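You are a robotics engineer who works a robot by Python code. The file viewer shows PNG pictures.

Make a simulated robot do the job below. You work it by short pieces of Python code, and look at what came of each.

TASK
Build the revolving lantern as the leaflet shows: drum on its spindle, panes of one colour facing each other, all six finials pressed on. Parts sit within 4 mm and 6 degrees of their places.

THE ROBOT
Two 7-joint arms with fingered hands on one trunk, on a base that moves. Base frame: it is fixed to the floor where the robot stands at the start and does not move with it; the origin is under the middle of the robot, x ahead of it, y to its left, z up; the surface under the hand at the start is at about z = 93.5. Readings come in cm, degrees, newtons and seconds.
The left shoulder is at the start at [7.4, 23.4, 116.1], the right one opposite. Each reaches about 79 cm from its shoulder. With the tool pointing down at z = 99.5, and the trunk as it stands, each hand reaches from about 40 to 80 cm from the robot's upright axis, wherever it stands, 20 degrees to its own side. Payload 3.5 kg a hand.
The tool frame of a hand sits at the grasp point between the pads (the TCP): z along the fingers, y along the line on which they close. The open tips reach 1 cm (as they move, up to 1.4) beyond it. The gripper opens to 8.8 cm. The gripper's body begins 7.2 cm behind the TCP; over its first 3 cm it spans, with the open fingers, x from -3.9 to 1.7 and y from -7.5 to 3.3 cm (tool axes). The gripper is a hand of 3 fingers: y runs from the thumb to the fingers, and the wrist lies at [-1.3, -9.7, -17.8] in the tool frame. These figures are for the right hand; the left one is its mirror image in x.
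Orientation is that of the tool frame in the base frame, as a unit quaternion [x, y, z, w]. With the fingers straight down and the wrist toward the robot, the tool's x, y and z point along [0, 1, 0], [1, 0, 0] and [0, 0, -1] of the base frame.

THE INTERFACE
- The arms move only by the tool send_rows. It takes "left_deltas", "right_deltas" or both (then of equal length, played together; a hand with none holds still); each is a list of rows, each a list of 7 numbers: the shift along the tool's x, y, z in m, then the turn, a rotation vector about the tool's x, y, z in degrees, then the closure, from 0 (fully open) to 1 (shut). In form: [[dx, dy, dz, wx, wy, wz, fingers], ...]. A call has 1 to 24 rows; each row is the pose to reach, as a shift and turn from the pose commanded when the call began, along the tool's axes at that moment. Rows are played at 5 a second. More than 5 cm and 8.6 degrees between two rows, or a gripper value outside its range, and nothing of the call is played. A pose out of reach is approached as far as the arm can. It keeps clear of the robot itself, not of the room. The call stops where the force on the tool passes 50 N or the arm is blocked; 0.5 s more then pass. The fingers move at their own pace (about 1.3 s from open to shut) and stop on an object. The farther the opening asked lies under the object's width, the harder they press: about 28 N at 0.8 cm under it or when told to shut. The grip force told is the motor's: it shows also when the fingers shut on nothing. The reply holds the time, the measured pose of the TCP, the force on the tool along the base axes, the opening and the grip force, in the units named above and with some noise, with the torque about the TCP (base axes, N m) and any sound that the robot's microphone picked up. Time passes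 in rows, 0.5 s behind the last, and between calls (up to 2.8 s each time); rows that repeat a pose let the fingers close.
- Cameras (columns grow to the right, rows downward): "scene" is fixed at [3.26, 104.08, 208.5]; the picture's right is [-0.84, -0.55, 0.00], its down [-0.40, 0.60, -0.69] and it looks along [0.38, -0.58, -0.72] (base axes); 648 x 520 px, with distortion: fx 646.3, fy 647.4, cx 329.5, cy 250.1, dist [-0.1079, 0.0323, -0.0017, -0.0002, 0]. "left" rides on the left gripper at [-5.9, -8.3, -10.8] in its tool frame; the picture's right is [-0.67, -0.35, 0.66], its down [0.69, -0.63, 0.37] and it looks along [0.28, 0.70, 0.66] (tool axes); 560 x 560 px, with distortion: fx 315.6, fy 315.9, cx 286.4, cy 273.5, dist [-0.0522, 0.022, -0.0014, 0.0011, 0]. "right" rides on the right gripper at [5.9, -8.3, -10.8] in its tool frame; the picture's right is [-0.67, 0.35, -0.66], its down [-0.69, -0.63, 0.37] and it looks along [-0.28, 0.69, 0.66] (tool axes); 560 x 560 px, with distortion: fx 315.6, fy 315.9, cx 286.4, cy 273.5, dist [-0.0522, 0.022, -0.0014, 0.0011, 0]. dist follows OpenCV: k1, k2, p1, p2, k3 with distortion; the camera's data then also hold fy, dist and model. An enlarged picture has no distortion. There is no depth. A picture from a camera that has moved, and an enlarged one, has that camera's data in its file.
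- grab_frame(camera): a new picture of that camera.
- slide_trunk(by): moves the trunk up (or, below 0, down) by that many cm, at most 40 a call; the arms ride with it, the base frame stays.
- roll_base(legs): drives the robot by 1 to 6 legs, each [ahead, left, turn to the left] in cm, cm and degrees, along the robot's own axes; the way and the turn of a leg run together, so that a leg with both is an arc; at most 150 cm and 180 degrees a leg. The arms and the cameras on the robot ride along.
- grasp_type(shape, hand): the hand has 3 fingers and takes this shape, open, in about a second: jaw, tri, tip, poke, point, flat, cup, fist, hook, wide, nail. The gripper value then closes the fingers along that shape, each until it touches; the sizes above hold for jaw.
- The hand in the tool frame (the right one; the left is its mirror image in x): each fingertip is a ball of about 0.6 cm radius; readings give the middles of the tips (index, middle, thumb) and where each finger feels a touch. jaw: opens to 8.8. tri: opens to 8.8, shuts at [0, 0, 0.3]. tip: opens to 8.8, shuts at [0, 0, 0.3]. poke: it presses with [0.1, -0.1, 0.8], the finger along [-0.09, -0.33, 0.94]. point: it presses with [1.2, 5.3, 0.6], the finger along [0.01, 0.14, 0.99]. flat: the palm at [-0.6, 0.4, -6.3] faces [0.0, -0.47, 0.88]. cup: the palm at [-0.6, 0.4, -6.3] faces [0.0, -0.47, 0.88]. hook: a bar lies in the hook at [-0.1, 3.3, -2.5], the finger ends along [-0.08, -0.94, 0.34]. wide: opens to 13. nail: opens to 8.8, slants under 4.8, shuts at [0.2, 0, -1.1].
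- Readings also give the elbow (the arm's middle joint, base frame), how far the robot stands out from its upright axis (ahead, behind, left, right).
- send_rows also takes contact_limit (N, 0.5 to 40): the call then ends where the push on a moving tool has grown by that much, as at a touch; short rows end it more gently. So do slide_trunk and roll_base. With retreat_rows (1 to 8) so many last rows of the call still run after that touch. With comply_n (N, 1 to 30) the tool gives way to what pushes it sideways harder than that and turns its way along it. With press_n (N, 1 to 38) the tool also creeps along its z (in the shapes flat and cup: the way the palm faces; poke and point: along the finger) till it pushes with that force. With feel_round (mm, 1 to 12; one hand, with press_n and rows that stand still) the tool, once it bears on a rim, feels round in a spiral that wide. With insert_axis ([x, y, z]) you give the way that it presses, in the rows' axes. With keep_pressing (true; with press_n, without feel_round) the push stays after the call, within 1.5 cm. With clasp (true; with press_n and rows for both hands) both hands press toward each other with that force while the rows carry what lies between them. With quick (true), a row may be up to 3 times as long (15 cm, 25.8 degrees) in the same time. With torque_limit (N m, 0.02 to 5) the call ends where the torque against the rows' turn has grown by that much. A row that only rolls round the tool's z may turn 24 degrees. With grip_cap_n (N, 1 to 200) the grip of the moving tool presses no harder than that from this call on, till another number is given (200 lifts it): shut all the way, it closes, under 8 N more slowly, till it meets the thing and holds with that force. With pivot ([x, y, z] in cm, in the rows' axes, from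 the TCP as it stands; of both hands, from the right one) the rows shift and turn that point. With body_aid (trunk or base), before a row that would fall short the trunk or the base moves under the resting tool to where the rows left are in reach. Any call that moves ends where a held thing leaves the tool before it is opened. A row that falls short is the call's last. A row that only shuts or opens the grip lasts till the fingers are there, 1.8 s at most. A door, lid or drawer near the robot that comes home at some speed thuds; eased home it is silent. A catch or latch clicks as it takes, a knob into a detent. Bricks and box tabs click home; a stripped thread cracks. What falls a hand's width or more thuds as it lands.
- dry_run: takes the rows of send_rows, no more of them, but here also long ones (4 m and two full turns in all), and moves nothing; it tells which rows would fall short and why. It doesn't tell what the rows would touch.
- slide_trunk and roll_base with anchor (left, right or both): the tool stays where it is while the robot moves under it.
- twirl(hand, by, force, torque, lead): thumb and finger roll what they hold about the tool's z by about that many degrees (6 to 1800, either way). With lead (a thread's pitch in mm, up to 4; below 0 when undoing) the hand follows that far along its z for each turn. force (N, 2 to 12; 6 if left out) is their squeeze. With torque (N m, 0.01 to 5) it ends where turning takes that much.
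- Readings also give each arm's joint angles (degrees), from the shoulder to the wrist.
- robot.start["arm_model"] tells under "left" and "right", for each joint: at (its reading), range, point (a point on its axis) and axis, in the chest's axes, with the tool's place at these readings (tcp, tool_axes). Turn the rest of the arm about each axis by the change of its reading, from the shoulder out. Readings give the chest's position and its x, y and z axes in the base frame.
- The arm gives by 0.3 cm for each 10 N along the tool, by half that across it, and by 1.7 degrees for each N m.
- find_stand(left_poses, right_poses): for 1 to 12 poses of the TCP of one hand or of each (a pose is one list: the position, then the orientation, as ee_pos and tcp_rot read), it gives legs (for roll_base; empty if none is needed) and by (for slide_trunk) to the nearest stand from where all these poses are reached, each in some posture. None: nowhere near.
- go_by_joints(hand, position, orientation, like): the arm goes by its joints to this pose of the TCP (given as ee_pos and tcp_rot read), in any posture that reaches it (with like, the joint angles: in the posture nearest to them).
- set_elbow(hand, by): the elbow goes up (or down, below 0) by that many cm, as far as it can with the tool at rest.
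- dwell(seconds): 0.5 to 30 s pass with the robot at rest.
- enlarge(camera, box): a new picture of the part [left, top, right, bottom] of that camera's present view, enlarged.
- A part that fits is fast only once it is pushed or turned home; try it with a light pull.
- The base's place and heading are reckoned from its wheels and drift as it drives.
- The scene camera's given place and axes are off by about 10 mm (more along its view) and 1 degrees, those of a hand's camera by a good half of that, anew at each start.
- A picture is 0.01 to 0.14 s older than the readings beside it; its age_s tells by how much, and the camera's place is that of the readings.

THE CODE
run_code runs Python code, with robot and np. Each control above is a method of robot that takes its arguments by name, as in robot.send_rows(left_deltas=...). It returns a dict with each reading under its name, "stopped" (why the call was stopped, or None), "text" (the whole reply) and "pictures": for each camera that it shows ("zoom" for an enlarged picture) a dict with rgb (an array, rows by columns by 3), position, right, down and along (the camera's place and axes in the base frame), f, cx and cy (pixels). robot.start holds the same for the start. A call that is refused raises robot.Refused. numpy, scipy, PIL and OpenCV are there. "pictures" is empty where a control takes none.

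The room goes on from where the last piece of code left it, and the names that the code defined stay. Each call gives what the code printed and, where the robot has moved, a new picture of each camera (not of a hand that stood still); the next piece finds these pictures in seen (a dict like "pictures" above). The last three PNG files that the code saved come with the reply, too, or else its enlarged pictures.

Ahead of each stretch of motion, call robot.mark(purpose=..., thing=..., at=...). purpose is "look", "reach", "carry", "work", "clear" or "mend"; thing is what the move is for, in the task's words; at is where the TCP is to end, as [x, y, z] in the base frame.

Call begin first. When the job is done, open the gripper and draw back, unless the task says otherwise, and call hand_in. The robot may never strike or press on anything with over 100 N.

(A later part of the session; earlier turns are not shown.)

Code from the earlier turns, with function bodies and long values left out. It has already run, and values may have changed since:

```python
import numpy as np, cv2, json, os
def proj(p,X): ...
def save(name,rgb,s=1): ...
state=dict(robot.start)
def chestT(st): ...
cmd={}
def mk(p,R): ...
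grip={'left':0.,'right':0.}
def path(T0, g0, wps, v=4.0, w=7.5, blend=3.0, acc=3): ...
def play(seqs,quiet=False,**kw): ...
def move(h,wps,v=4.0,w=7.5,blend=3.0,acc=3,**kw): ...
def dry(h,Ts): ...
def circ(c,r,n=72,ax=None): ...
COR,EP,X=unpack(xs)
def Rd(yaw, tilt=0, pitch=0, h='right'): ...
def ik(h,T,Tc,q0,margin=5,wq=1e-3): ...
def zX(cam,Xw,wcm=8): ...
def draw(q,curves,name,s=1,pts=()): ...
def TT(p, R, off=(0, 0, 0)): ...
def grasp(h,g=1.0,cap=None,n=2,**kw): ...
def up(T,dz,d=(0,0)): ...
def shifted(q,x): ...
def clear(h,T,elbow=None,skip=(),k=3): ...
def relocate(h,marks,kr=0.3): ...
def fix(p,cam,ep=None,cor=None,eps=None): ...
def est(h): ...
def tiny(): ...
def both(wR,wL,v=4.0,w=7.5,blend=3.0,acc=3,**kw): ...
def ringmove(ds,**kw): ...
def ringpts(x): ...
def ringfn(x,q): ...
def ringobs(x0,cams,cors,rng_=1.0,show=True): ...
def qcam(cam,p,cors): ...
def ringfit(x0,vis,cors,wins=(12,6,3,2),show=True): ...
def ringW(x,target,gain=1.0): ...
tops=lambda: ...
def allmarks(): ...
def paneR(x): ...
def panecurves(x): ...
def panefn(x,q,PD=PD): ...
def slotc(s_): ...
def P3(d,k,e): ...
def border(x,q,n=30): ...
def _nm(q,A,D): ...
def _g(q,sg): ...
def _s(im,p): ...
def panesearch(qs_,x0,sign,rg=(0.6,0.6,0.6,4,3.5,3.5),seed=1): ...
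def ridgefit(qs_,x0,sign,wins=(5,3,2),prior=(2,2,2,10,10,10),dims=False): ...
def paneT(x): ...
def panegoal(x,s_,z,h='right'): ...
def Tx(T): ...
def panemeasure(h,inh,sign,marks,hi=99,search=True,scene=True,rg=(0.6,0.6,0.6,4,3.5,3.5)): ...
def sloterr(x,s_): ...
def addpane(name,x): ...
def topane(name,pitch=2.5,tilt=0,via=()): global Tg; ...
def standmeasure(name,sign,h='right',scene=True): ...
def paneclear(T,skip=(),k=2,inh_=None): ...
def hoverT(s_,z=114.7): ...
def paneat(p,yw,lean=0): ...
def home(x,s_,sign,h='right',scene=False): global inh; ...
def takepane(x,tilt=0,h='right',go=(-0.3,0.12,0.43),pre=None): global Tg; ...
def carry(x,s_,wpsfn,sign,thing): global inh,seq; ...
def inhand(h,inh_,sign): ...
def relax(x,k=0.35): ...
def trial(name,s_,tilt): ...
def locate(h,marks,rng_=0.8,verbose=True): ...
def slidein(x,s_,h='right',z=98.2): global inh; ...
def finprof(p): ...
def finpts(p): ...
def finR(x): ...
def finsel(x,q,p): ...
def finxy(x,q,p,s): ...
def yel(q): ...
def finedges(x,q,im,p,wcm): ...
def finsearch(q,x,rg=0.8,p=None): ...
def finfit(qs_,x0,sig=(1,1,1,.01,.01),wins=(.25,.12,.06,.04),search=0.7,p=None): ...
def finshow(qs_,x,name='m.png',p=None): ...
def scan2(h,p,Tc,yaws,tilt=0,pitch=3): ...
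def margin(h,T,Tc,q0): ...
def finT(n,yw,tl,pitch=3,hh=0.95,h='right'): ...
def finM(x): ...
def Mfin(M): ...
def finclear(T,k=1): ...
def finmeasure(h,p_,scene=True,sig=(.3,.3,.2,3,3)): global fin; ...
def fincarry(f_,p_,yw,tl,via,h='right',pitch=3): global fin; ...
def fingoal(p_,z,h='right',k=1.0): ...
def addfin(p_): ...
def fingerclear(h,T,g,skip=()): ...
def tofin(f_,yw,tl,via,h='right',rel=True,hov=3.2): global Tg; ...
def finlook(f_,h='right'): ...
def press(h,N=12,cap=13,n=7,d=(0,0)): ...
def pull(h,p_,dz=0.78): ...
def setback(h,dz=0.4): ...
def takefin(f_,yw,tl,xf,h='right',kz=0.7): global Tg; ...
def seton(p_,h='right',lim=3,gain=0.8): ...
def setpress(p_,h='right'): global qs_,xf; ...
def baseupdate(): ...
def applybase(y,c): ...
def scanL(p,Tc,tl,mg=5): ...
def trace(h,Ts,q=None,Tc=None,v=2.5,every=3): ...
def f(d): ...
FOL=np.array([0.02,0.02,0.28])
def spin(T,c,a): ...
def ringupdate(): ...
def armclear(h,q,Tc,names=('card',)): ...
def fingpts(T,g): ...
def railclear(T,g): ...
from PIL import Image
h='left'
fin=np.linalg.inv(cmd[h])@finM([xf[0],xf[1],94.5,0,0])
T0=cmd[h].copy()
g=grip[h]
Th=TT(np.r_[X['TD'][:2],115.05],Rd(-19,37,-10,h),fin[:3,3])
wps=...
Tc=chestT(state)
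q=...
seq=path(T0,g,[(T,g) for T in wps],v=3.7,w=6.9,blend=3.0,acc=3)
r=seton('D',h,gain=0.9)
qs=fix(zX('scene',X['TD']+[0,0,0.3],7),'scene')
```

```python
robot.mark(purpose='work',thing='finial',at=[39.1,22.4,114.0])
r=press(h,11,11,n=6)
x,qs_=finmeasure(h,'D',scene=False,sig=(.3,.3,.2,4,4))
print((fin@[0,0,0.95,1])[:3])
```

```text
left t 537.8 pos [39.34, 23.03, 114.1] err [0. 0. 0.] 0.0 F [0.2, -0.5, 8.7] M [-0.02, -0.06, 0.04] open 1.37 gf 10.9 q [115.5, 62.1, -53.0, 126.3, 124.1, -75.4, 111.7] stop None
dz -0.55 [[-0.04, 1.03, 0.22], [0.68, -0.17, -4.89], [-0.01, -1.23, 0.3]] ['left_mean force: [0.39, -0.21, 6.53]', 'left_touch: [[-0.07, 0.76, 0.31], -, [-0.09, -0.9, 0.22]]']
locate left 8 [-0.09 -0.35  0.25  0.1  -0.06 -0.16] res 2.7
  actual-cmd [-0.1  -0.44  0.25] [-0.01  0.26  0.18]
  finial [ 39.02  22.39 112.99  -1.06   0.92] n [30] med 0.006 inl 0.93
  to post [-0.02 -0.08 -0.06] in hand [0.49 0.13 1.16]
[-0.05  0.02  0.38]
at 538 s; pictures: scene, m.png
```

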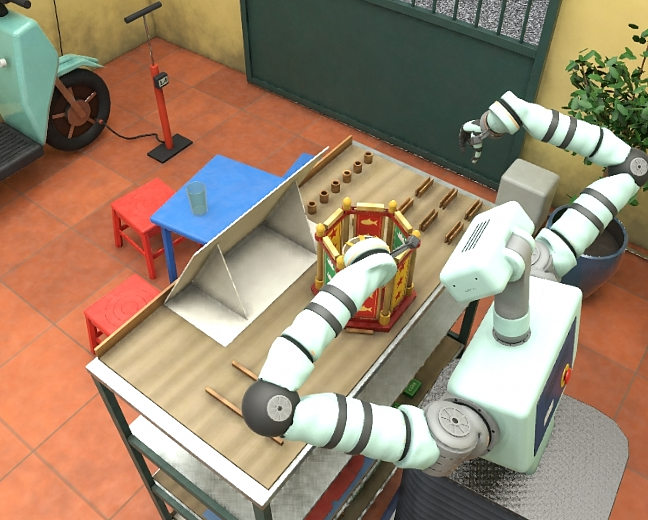

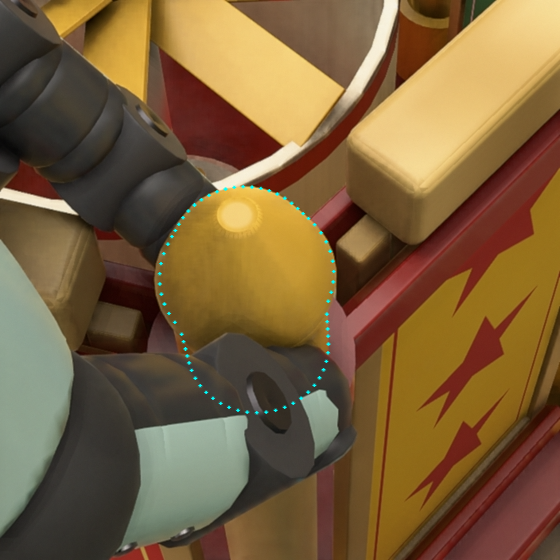

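```python
robot.mark(purpose='work',thing='finial',at=[39.1,22.4,114.8])
la=fix(zX(h,X['TD']+[0,0,1.0],8),h)
r=pull(h,'D',1.0)
lb=fix(zX(h,X['TD']+[0,0,1.3],8),h)
save('b.png',np.hstack([la['rgb'],lb['rgb']]))
x,qs_=finmeasure(h,'D',scene=False,sig=(.3,.3,.4,4,4))
```

```text
left t 539.2 pos [39.2, 23.15, 114.71] err [-0.04  0.56 -0.64] 0.21 F [0.3, -0.1, -1.5] M [-0.01, -0.03, 0.01] open 1.36 gf 7.8 q [116.5, 62.2, -52.8, 125.5, 125.6, -76.1, 111.5] stop None
[[0.02, 1.14, 0.29], [0.68, -0.17, -4.89], [0.08, -1.17, 0.25]] ['left_mean force: [0.41, -0.24, -1.52]']
locate left 7 [-0.01 -0.18  0.2  -0.11  0.09  0.03] res 2.2
  actual-cmd [-0.01  0.15 -0.5 ] [ 0.13  0.2  -0.06]
  finial [ 38.99  22.7  113.38  -1.24  -0.2 ] n [32] med 0.008 inl 1.0
  to post [-0.04  0.22  0.33] in hand [0.67 0.08 1.17]
at 539 s; pictures: scene, left, a.png, b.png, m.png
```

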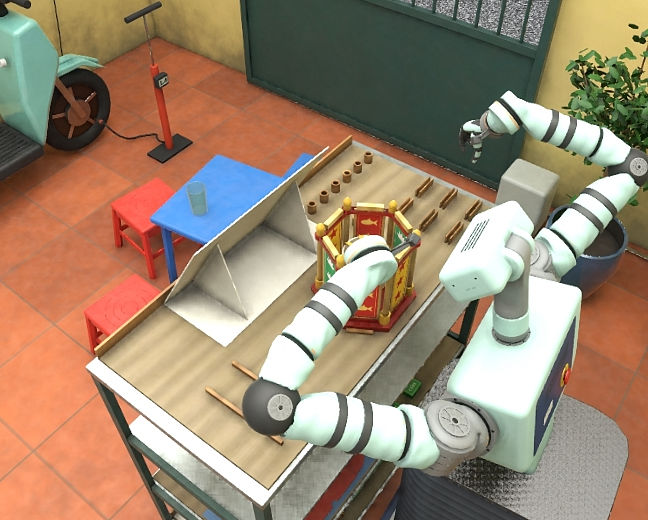

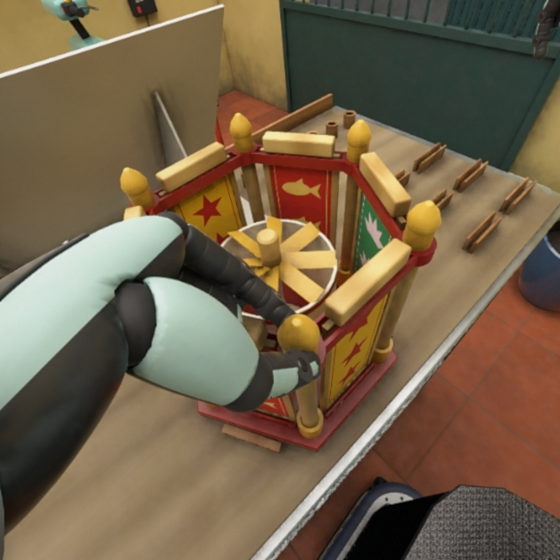

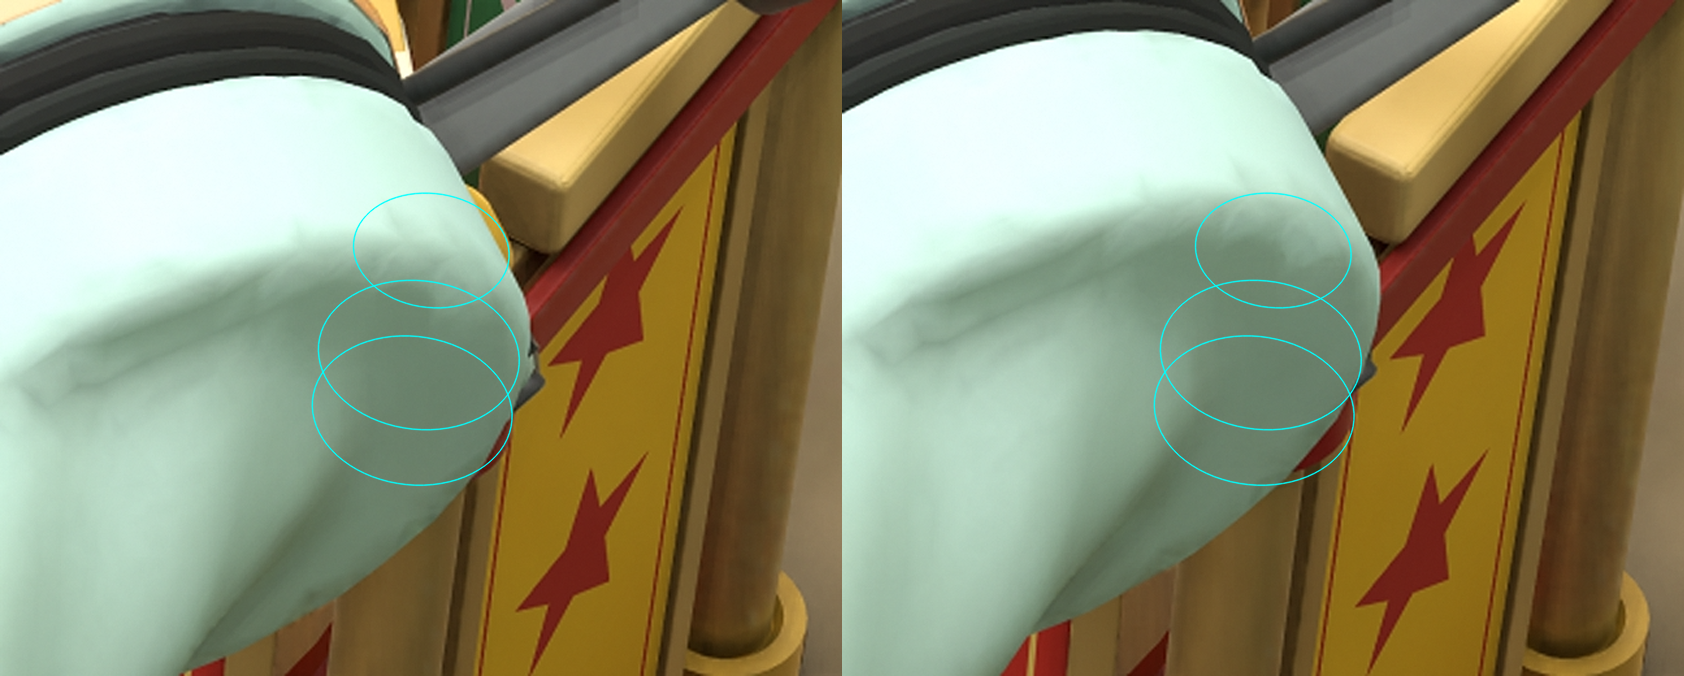

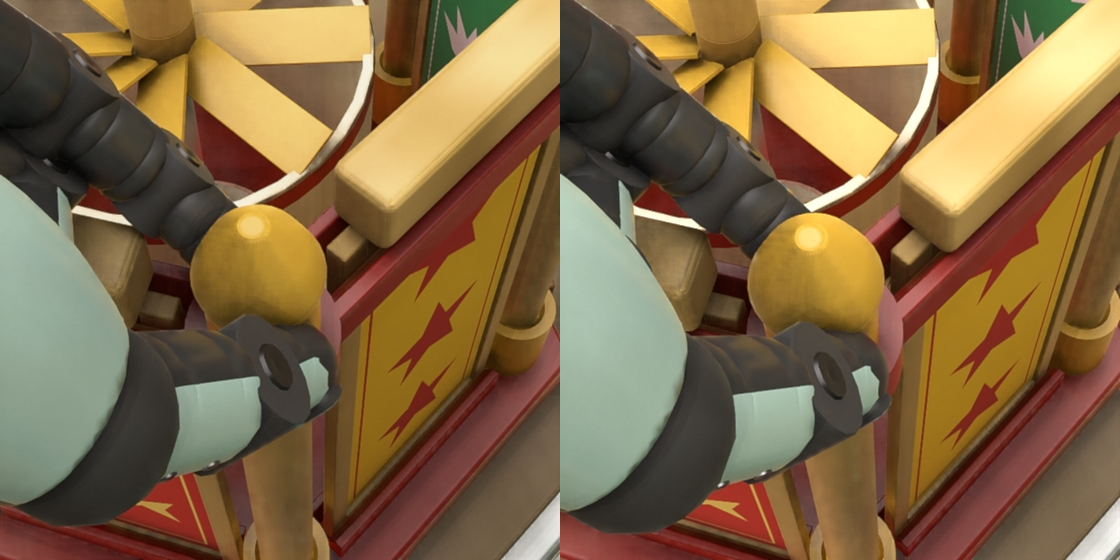

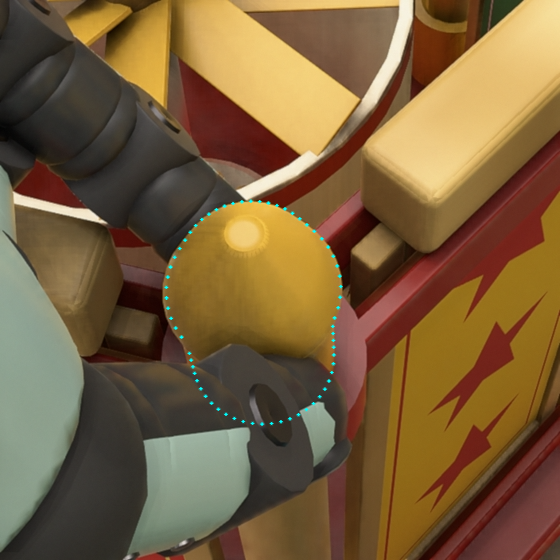

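```python
c=X['TD']+[0,0,0.3];qa_=fix(zX('scene',c,9),'scene');la=fix(zX(h,X['TD']+[0,0,1.3],8),h)
T0=cmd[h].copy();g=grip[h]
r=play({h:[(up(T0,0.22*k),g) for k in(.5,1,1,1)]},grip_cap_n=8)
print([l for l in r['text'].split('\n') if any(k in l for k in('sound',h+'_mean','tips'))])
qb_=fix(zX('scene',c,9),'scene');lb=fix(zX(h,X['TD']+[0,0,1.5],8),h)
A=cv2.cvtColor(qa_['rgb'],cv2.COLOR_RGB2GRAY).astype(np.float32);B=cv2.cvtColor(qb_['rgb'],cv2.COLOR_RGB2GRAY).astype(np.float32)
for nm,(x0,y0,x1,y1) in {'pane':(420,150,540,380),'bar':(400,60,500,190),'sock':(530,430,640,515)}.items():
    t=A[y0:y1,x0:x1];res=cv2.matchTemplate(np.pad(B,30,mode='edge')[y0:y1+60,x0:x1+60],t,cv2.TM_CCOEFF_NORMED);_,mx,_,loc=cv2.minMaxLoc(res);print(nm,np.array(loc)-30,round(mx,2))
print('px per cm up',proj(qa_,c+[0,0,1])[0]-proj(qa_,c)[0])
save('a.png',np.hstack([qa_['rgb'],qb_['rgb']]));save('b.png',np.hstack([la['rgb'],lb['rgb']]))
```

```text
left t 540.2 pos [39.13, 22.91, 115.0] err [-0.09  0.16 -0.07] 0.2 F [-0.2, 0.4, -1.7] M [-0.01, -0.02, 0.0] open 1.36 gf 7.7 q [116.8, 62.1, -52.8, 125.1, 126.0, -76.3, 111.5] stop None
['left_mean force: [0.26, 0.01, -1.84]', 'left_fingertips: [[0.02, 1.14, 0.29], [0.68, -0.17, -4.89], [0.08, -1.17, 0.25]]', 'right_fingertips: [[-0.03, 2.2, 0.29], [-0.71, -0.35, -4.0], [-0.1, -2.25, 0.16]]']
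pane [  1 -12] 0.98
bar [  3 -16] 1.0
sock [0 0] 1.0
px per cm up [  5.18 -43.32]
at 540 s; pictures: scene, a.png, b.png
```

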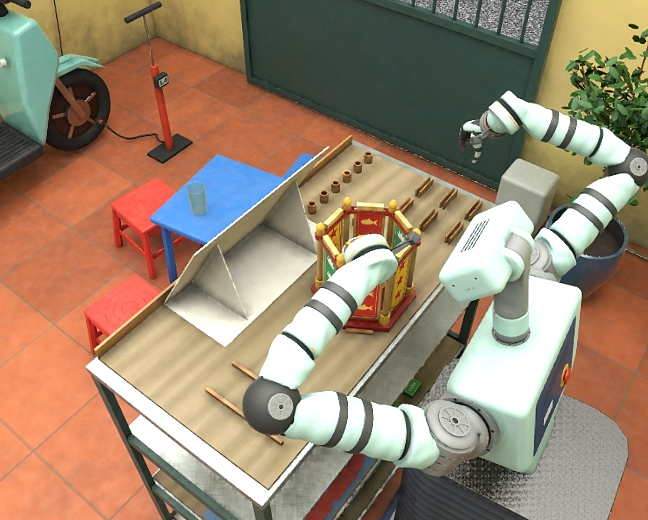

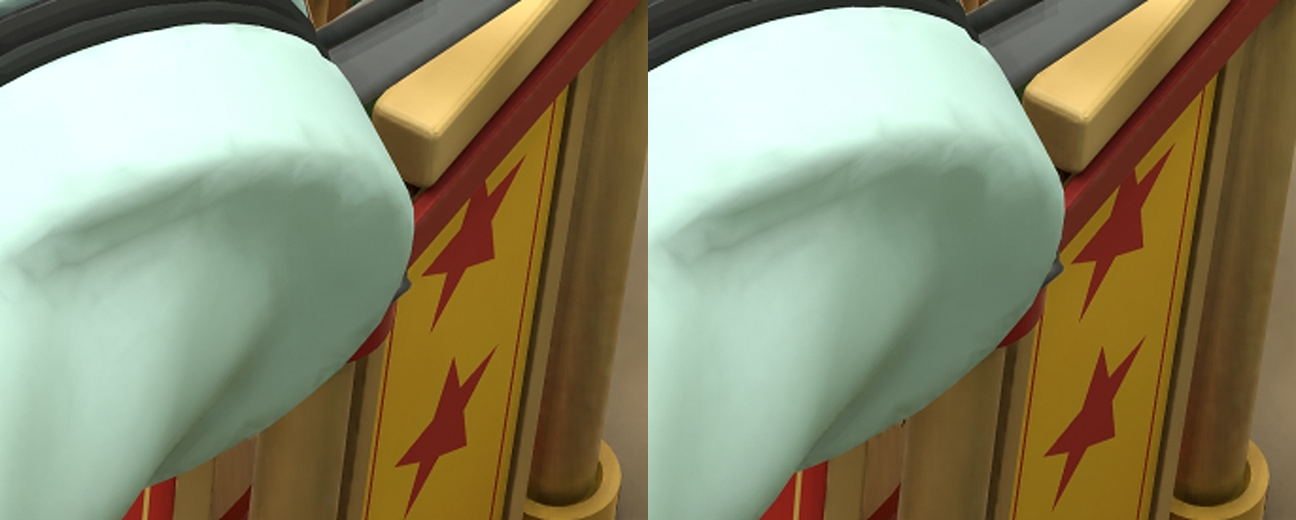

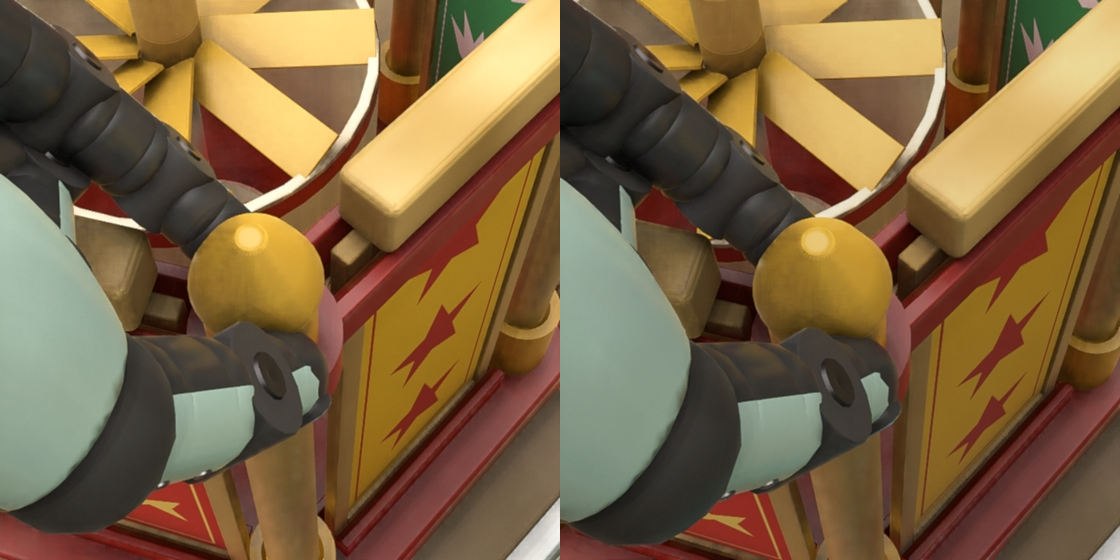

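```python
import os,glob
ps=sorted(glob.glob('pics/*.png'));print(len(ps),ps[:3],ps[-3:])
im=Image.open(ps[-1]);print(im.size,{k:str(v)[:400] for k,v in im.info.items()})
```

```text
4052 ['pics/000_left.png', 'pics/000_right.png', 'pics/000_scene.png'] ['pics/997_right.png', 'pics/998_zoom.png', 'pics/999_right.png']
(560, 560) {}
at 540 s; pictures: none, as the robot has not moved
```

```python
ref=zX('scene',X['TA']+[0,0,0.3],9)['rgb'];rs=cv2.resize(ref,(81,65),interpolation=cv2.INTER_AREA).astype(float)
zs=sorted([(int(os.path.basename(p).split('_')[0]),p) for p in ps if p.endswith('zoom.png')])
zs=[z for z in zs if z[0]>2600]
out=[]
for i,p in zs:
    im=Image.open(p)
    if im.size!=(648,520): continue
    a=cv2.resize(np.array(im.convert('RGB')),(81,65),interpolation=cv2.INTER_AREA).astype(float)
    out.append((round(float(np.median(abs(a-rs).mean(2))),1),i))
print(len(out),sorted(out)[:16])
best=sorted([i for s,i in sorted(out)[:12]])
tiles=[]
for i in best:
    a=cv2.resize(np.array(Image.open('pics/%d_zoom.png'%i).convert('RGB')),(324,260));cv2.putText(a,str(i),(5,25),0,0.8,(0,255,255),2);tiles.append(a)
save('a.png',np.vstack([np.hstack(tiles[k:k+4]) for k in(0,4,8)]))
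```

```text
170 [(3.0, 3870), (4.3, 3743), (6.3, 2888), (7.3, 3458), (8.0, 3493), (8.0, 3556), (8.0, 3649), (9.0, 3613), (11.3, 3523), (11.7, 3444), (12.3, 3343), (13.3, 3767), (14.0, 3442), (14.3, 3378), (15.0, 3789), (15.0, 3809)]
at 540 s; pictures: a.png
```

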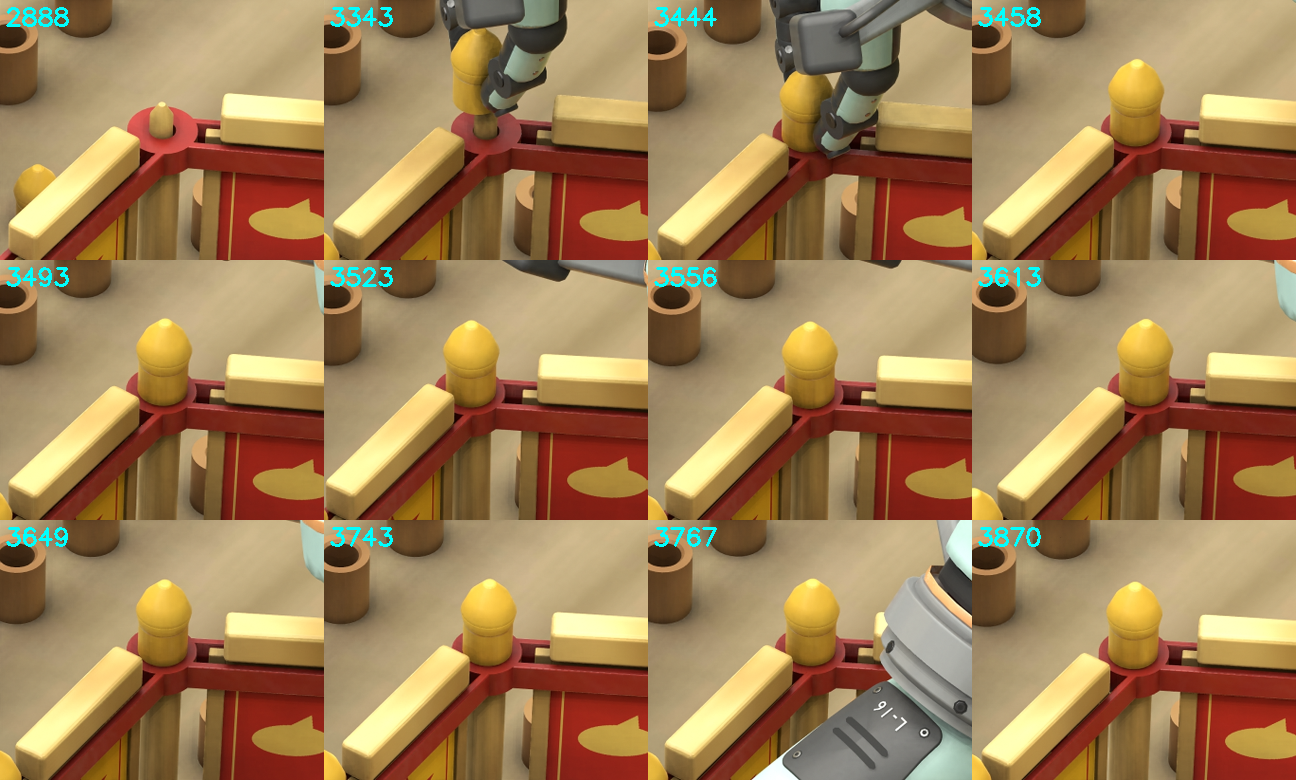

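```python
A_=np.array(Image.open('pics/3442_zoom.png').convert('RGB'));B_=np.array(Image.open('pics/3444_zoom.png').convert('RGB'))
A=cv2.cvtColor(A_,cv2.COLOR_RGB2GRAY).astype(np.float32);B=cv2.cvtColor(B_,cv2.COLOR_RGB2GRAY).astype(np.float32)
for nm,(x0,y0,x1,y1) in {'fish':(480,390,610,490),'barAB':(40,330,200,500),'ringAF':(450,290,610,370),'holder':(32,60,80,200),'finial':(255,170,330,250)}.items():
    t=A[y0:y1,x0:x1];res=cv2.matchTemplate(np.pad(B,40,mode='edge')[y0:y1+80,x0:x1+80],t,cv2.TM_CCOEFF_NORMED);_,mx,_,loc=cv2.minMaxLoc(res);print(nm,np.array(loc)-40,round(mx,2))
save('a.png',np.hstack([A_,B_]),1.3)
```

```text
fish [-4  0] 1.0
barAB [0 2] 1.0
ringAF [-4  0] 0.94
holder [0 0] 1.0
finial [-4 -3] 0.99
at 540 s; pictures: a.png
```

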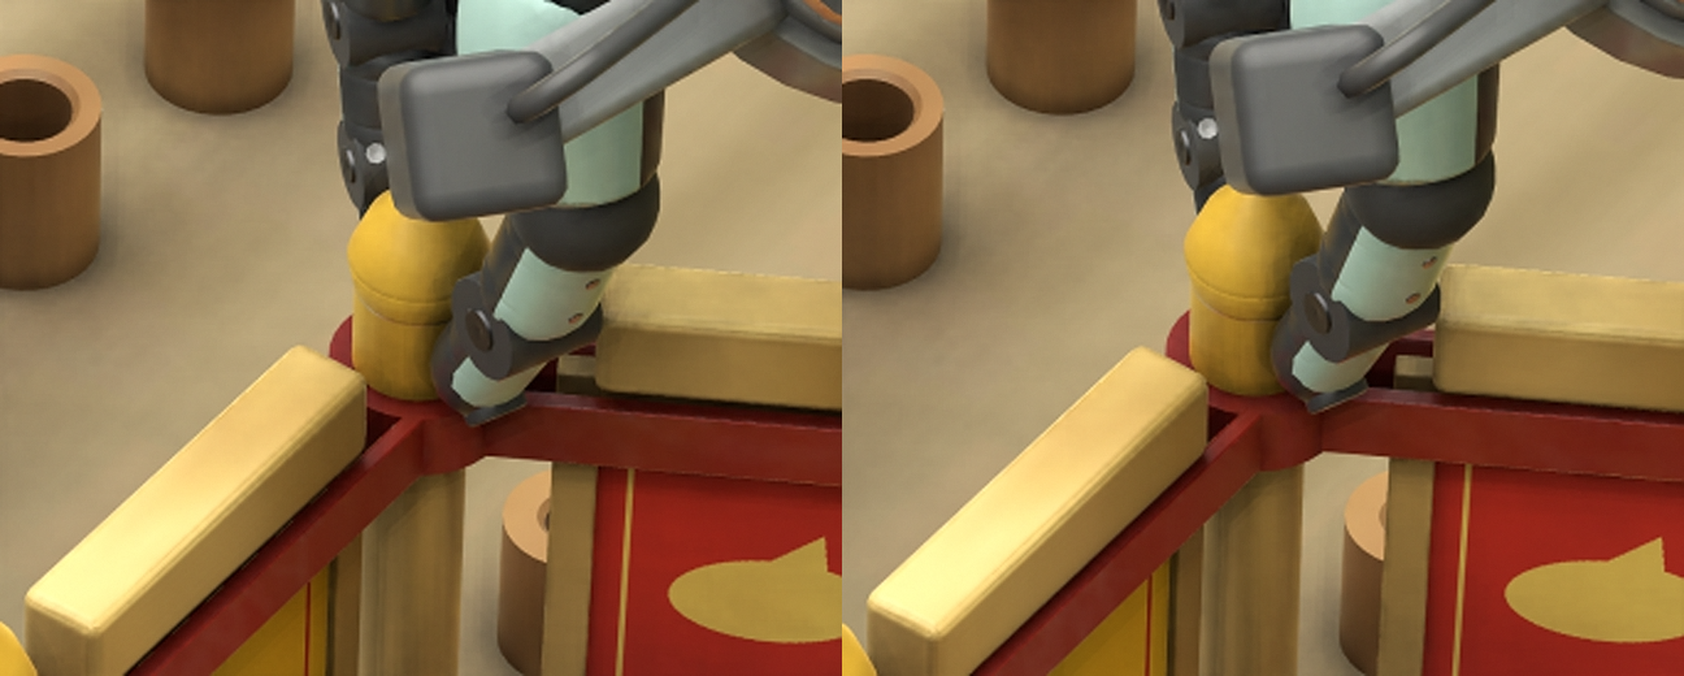

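```python
Tc=chestT(state);q0=np.array(state['left_joint angles'],float)
for tl in (6,15,25):
  for yw in (-22,-28,-33,-38,-44):
    Ts=TT(np.r_[X['TA'][:2],113.05+1.0],Rd(yw,tl,3,h),FOL)
    m,q_=margin(h,Ts,Tc,q0)
    print(tl,yw,clear(h,Ts,k=2,skip=('finA',)),fingerclear(h,Ts,0.85,skip=('ring','postA','finA')),fingerclear(h,Ts,0.68,skip=('ring','postA','finA')),m,np.round(q_))
```

```text
6 -22 [(4.8, 'thumbbase', 'pAB'), (4.9, 'thumbbase', 'pAF')] (0.3, 'pAF') (0.4, 'pAF') 25 [129.  28. -69.  78. 111. -92.  91.]
6 -28 [(4.8, 'thumbbase', 'pAB'), (5.0, 'thumbbase', 'pAF')] (0.3, 'pAB') (0.6, 'pAF') 25 [127.  28. -67.  78. 111. -90.  84.]
6 -33 [(4.7, 'thumbbase', 'pAB'), (5.1, 'thumbbase', 'pAF')] (0.2, 'pAB') (0.5, 'pAB') 25 [126.  29. -65.  78. 112. -89.  77.]
6 -38 [(4.6, 'thumbbase', 'pAB'), (5.1, 'thumbbase', 'postA')] (0.1, 'pAB') (0.4, 'pAB') 25 [124.  29. -63.  77. 113. -88.  71.]
6 -44 [(4.5, 'thumbbase', 'pAB'), (5.1, 'thumbbase', 'postA')] (-0.0, 'pAB') (0.2, 'pAB') 25 [122.  28. -61.  76. 114. -87.  63.]
15 -22 [(4.6, 'thumbbase', 'pAB'), (5.1, 'thumbbase', 'pAF')] (0.3, 'pAF') (0.4, 'pAF') 25 [126.  31. -67.  82. 109. -86.  92.]
15 -28 [(4.5, 'thumbbase', 'pAB'), (5.1, 'thumbbase', 'postA')] (0.4, 'pAB') (0.6, 'pAF') 25 [124.  31. -65.  81. 111. -84.  84.]
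15 -33 [(4.4, 'thumbbase', 'pAB'), (5.1, 'thumbbase', 'postA')] (0.2, 'pAB') (0.5, 'pAB') 25 [122.  31. -63.  80. 112. -83.  77.]
15 -38 [(4.3, 'thumbbase', 'pAB'), (5.1, 'thumbbase', 'postA')] (0.1, 'pAB') (0.4, 'pAB') 25 [120.  31. -60.  78. 114. -83.  70.]
15 -44 [(4.2, 'thumbbase', 'pAB'), (5.1, 'thumbbase', 'postA')] (0.0, 'pAB') (0.2, 'pAB') 25 [118.  30. -58.  76. 117. -84.  62.]
25 -22 [(4.1, 'thumbbase', 'pAB'), (5.1, 'thumbbase', 'postA')] (0.3, 'pAF') (0.4, 'pAF') 25 [121.  35. -64.  86. 107. -78.  94.]
25 -28 [(4.0, 'thumbbase', 'pAB'), (5.0, 'thumbbase', 'ring')] (0.4, 'pAB') (0.6, 'pAF') 25 [119.  34. -62.  84. 110. -77.  85.]
25 -33 [(3.9, 'thumbbase', 'pAB'), (4.9, 'thumbbase', 'ring')] (0.3, 'pAB') (0.5, 'pAB') 25 [117.  33. -60.  82. 112. -77.  77.]
25 -38 [(3.8, 'thumbbase', 'pAB'), (4.8, 'thumbbase', 'ring')] (0.2, 'pAB') (0.4, 'pAB') 25 [116.  32. -57.  79. 115. -78.  70.]
25 -44 [(3.7, 'thumbbase', 'pAB'), (4.7, 'thumbbase', 'ring')] (0.0, 'pAB') (0.2, 'pAB') 25 [114.  31. -54.  76. 119. -80.  62.]
at 540 s; pictures: none, as the robot has not moved
```

```python
robot.mark(purpose='work',thing='finial',at=[39.1,22.9,114.3])
r=setback(h,0.66);print(r['stopped'])
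addfin('D')
T0=cmd[h].copy();RA=Rd(-27,15,3,h)
ThA=TT(np.r_[X['TA'][:2],117.6],RA,FOL);ThA[:3,3]+=[0.05,0.2,-0.15]
rel=[(T0,0.78),(T0,0.71)]
seq=rel+path(T0,0.71,[(up(T0,4.6,(0.3,0.5)),0.69),(up(ThA,1.4,(-1.5,1.0)),0.68),(ThA,0.68)],v=3.0,w=6,blend=2.0,acc=3)
print(len(seq),[(clear(h,T,k=1)[0][0],fingerclear(h,T,g_,skip=('ring','postD'))) for T,g_ in seq])
d=dry(h,[T for T,g_ in seq]).split('\n')[0];print(d)
```

```text
left t 540.9 pos [39.23, 23.01, 114.39] err [0.1  0.1  0.05] 0.14 F [0.5, -0.3, 0.4] M [-0.01, -0.05, -0.04] open 1.31 gf 8.1 q [116.1, 62.2, -53.0, 126.2, 124.7, -75.6, 111.9] stop None
None
13 [(3.0, (-0.2, 'finD')), (3.0, (0.1, 'finD')), (4.0, (0.1, 'finD')), (5.5, (0.8, 'finD')), (6.7, (2.1, 'finD')), (7.0, (2.3, 'finD')), (7.7, (4.2, 'finD')), (8.6, (6.5, 'drum')), (8.5, (5.5, 'finA')), (8.6, (3.4, 'finA')), (8.0, (2.1, 'finA')), (7.3, (1.6, 'finA')), (6.7, (1.4, 'finA'))]
every row is in reach
at 541 s; pictures: scene, left
```

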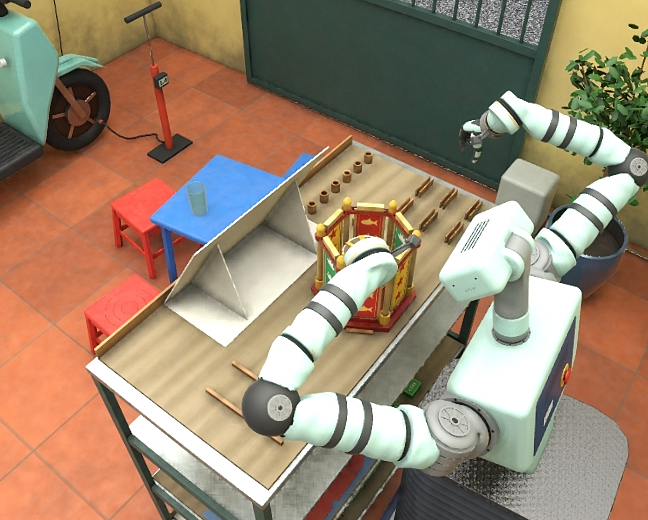

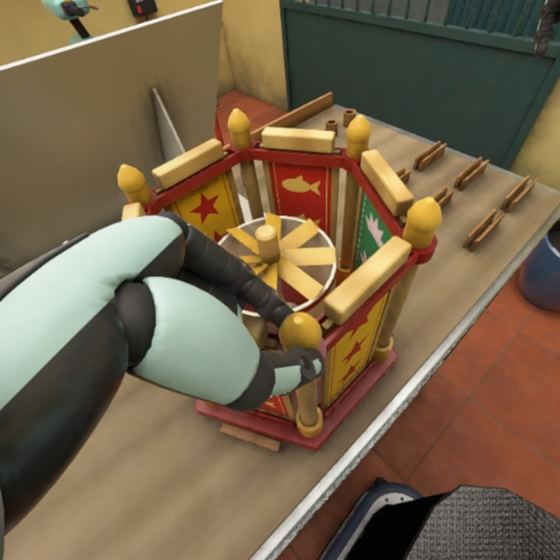

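```python
robot.mark(purpose='reach',thing='finial',at=[round(float(a),1) for a in X['TA'][:2]]+[114.3])
r=play({h:seq});print(r['stopped'],[l for l in r['text'].split('\n') if 'sound' in l])
ringupdate()
cx_=relocate(h,allmarks());qf=shifted(fix(zX(h,X['TA']+[0,0,1.5],6),h),cx_);qs=fix(zX('scene',X['TA']+[0,0,1.5],7),'scene')
xa=finfit([qf,qs],np.r_[X['TA'],0,0],sig=(.3,.3,.1,.5,.5),search=0.4);finshow([qf,qs],xa);print(xa[:3]-X['TA'])
qd=fix(zX('scene',X['TD']+[0,0,1.0],9),'scene');save('a.png',qd['rgb'])
```

```text
left t 544.8 pos [56.13, 11.93, 117.84] err [ 0.17  0.08 -0.01] 0.39 F [0.2, 0.2, -0.4] M [0.03, 0.01, -0.01] open 2.75 gf 0.0 q [127.1, 30.3, -62.5, 75.1, 115.1, -88.9, 83.1] stop None
None []
  ring moved [-0.02  0.04] -0.01 n 4 res 0.01 centre [47.41 17.1 ]
locate left 12 [ 0.08 -0.33  0.12  0.11  0.06 -0.02] res 1.0
  actual-cmd [ 0.22 -0.2   0.07] [ 0.19  0.39 -0.07]
  finial [ 55.79  11.64 113.06   0.02   0.03] n [40, 0] med 0.006 inl 1.0
[-0.02 -0.04  0.01]
at 545 s; pictures: scene, left, m.png, a.png
```

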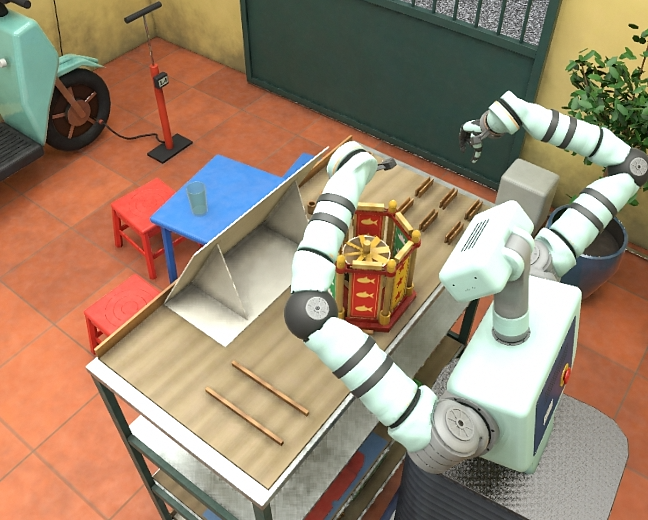

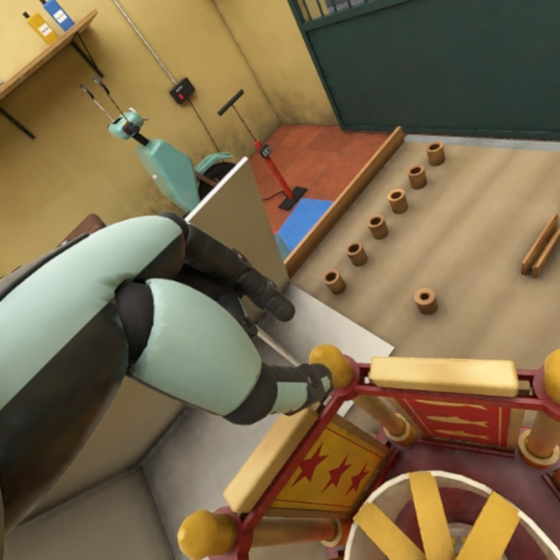

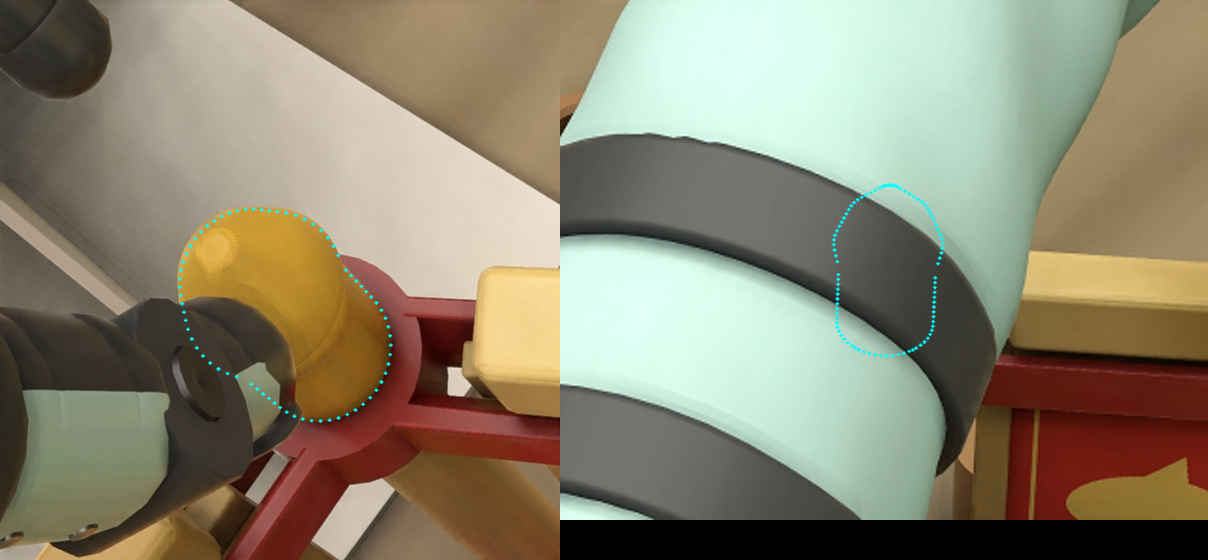

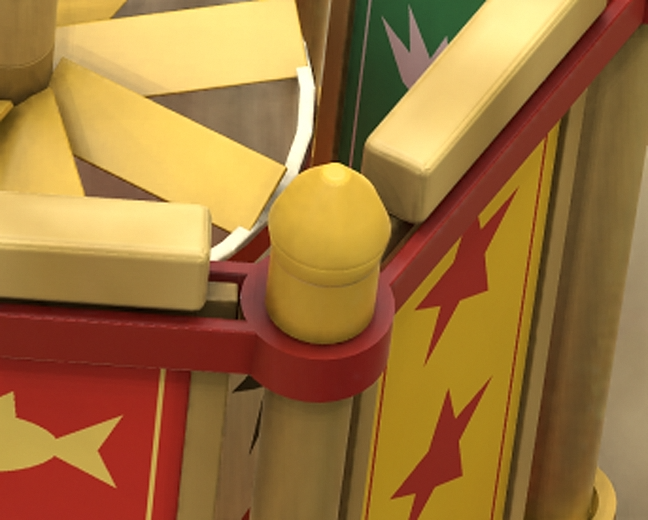

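```python
Tg=TT(np.r_[xa[:2],113.05+1.03],RA,FOL+np.array([-0.04,0,0]))
r=move(h,[(up(Tg,2.4),0.68),(Tg,0.70)],v=1.4,blend=0.5,acc=2,contact_limit=3)
print(r['stopped'])
if not r['stopped']:
    r=grasp(h,0.95,cap=7,n=2)
    print([l for l in r['text'].split('\n') if 'left_mean' in l])
    fin=np.linalg.inv(cmd[h])@finM(xa)
    x,qs_=finmeasure(h,'A',scene=False,sig=(.3,.3,.1,1,1));print((fin@[0,0,1.0,1])[:3])
```

```text
left t 546.6 pos [55.69, 11.85, 114.41] err [-0.19  0.16 -0.06] 0.16 F [0.4, -0.1, -0.5] M [0.01, -0.01, 0.01] open 2.6 gf 0.0 q [123.7, 31.4, -63.9, 81.5, 110.6, -85.6, 86.2] stop None
None
left t 548.0 pos [55.68, 11.84, 114.44] err [-0.2   0.15 -0.03] 0.19 F [-0.2, -1.1, 0.1] M [-0.02, 0.03, -0.03] open 1.25 gf 7.4 q [123.7, 31.4, -63.9, 81.4, 110.6, -85.7, 86.2] stop None
[[-0.01, 1.1, 0.35], [0.67, -0.3, -4.45], [0.01, -1.32, 0.3]] ['left_touch: [[-0.1, 0.8, 0.31], -, [0.07, -0.9, 0.29]]']
['left_mean force: [0.13, -0.11, -0.05]']
locate left 11 [ 0.1  -0.2   0.11  0.01  0.21 -0.09] res 3.0
  actual-cmd [ 0.02 -0.05  0.05] [0.2  0.3  0.03]
  finial [ 55.65  11.71 113.1    0.01   0.31] n [36] med 0.009 inl 1.0
  to post [-0.16  0.03  0.05] in hand [ 0.28 -0.22  1.25]
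[ 0.03 -0.16  0.29]
at 548 s; pictures: scene, left, m.png
```

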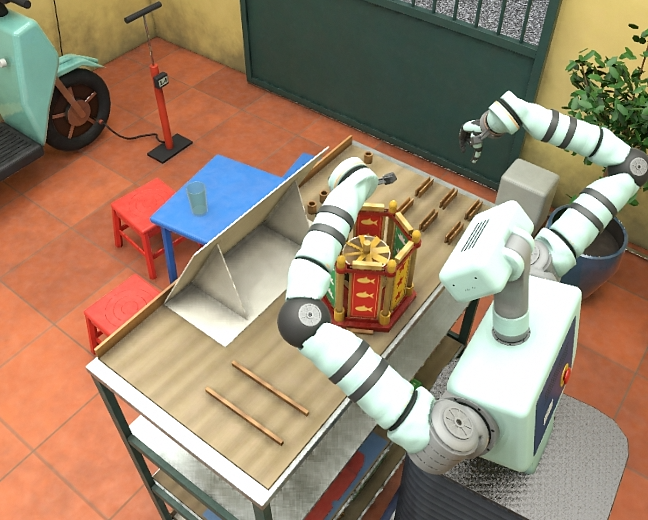

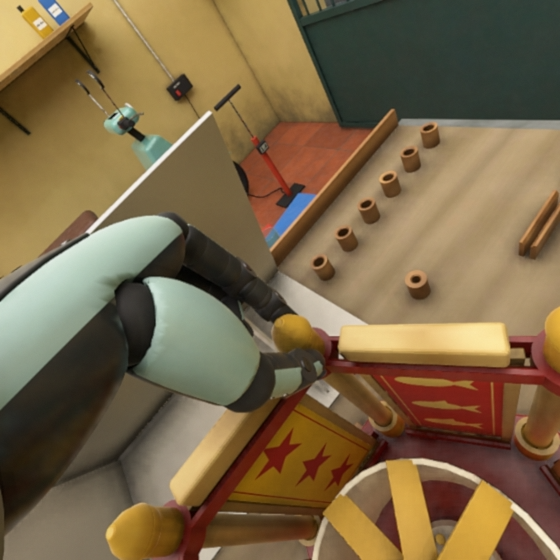

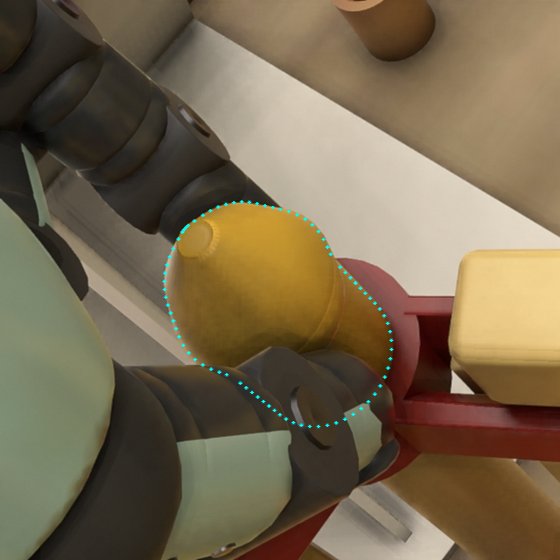

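```python
robot.mark(purpose='work',thing='finial',at=[55.8,11.7,114.9])
c=X['TA']+[0,0,0.3];qa_=fix(zX('scene',c,12),'scene');la=fix(zX(h,X['TA']+[0,0,1.0],8),h)
T0=cmd[h].copy();g=grip[h]
r=play({h:[(up(T0,0.55*k,(0.1*k,-0.05*k)),g) for k in(.35,.7,1,1,1,1)]})
print([l for l in r['text'].split('\n') if any(k in l for k in('sound',h+'_mean',h+'_fingertips'))])
qb_=fix(zX('scene',c,12),'scene');lb=fix(zX(h,X['TA']+[0,0,1.4],8),h)
A=cv2.cvtColor(qa_['rgb'],cv2.COLOR_RGB2GRAY).astype(np.float32);B=cv2.cvtColor(qb_['rgb'],cv2.COLOR_RGB2GRAY).astype(np.float32)
for nm,(x0,y0,x1,y1) in {'pane':(470,360,610,490),'bar':(480,220,610,330)}.items():
    t=A[y0:y1,x0:x1];res=cv2.matchTemplate(np.pad(B,30,mode='edge')[y0:y1+60,x0:x1+60],t,cv2.TM_CCOEFF_NORMED);_,mx,_,loc=cv2.minMaxLoc(res);print(nm,np.array(loc)-30,round(mx,2))
print('px per cm up',proj(qa_,c+[0,0,1])[0]-proj(qa_,c)[0])
save('a.png',np.hstack([qa_['rgb'],qb_['rgb']]));save('b.png',np.hstack([la['rgb'],lb['rgb']]))
```

```text
left t 549.2 pos [55.72, 11.61, 114.91] err [-0.28  0.02 -0.16] 0.14 F [0.2, 0.1, -1.4] M [0.0, 0.0, -0.02] open 1.24 gf 7.2 q [124.2, 31.1, -63.7, 80.4, 111.2, -86.1, 85.7] stop None
['left_mean force: [0.1, 0.31, -1.46]', 'left_fingertips: [[-0.01, 1.1, 0.35], [0.79, -0.35, -4.97], [0.01, -1.32, 0.3]]']
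pane [ -4 -15] 0.99
bar [ -4 -17] 1.0
px per cm up [  1.66 -40.  ]
at 549 s; pictures: scene, left, a.png, b.png
```

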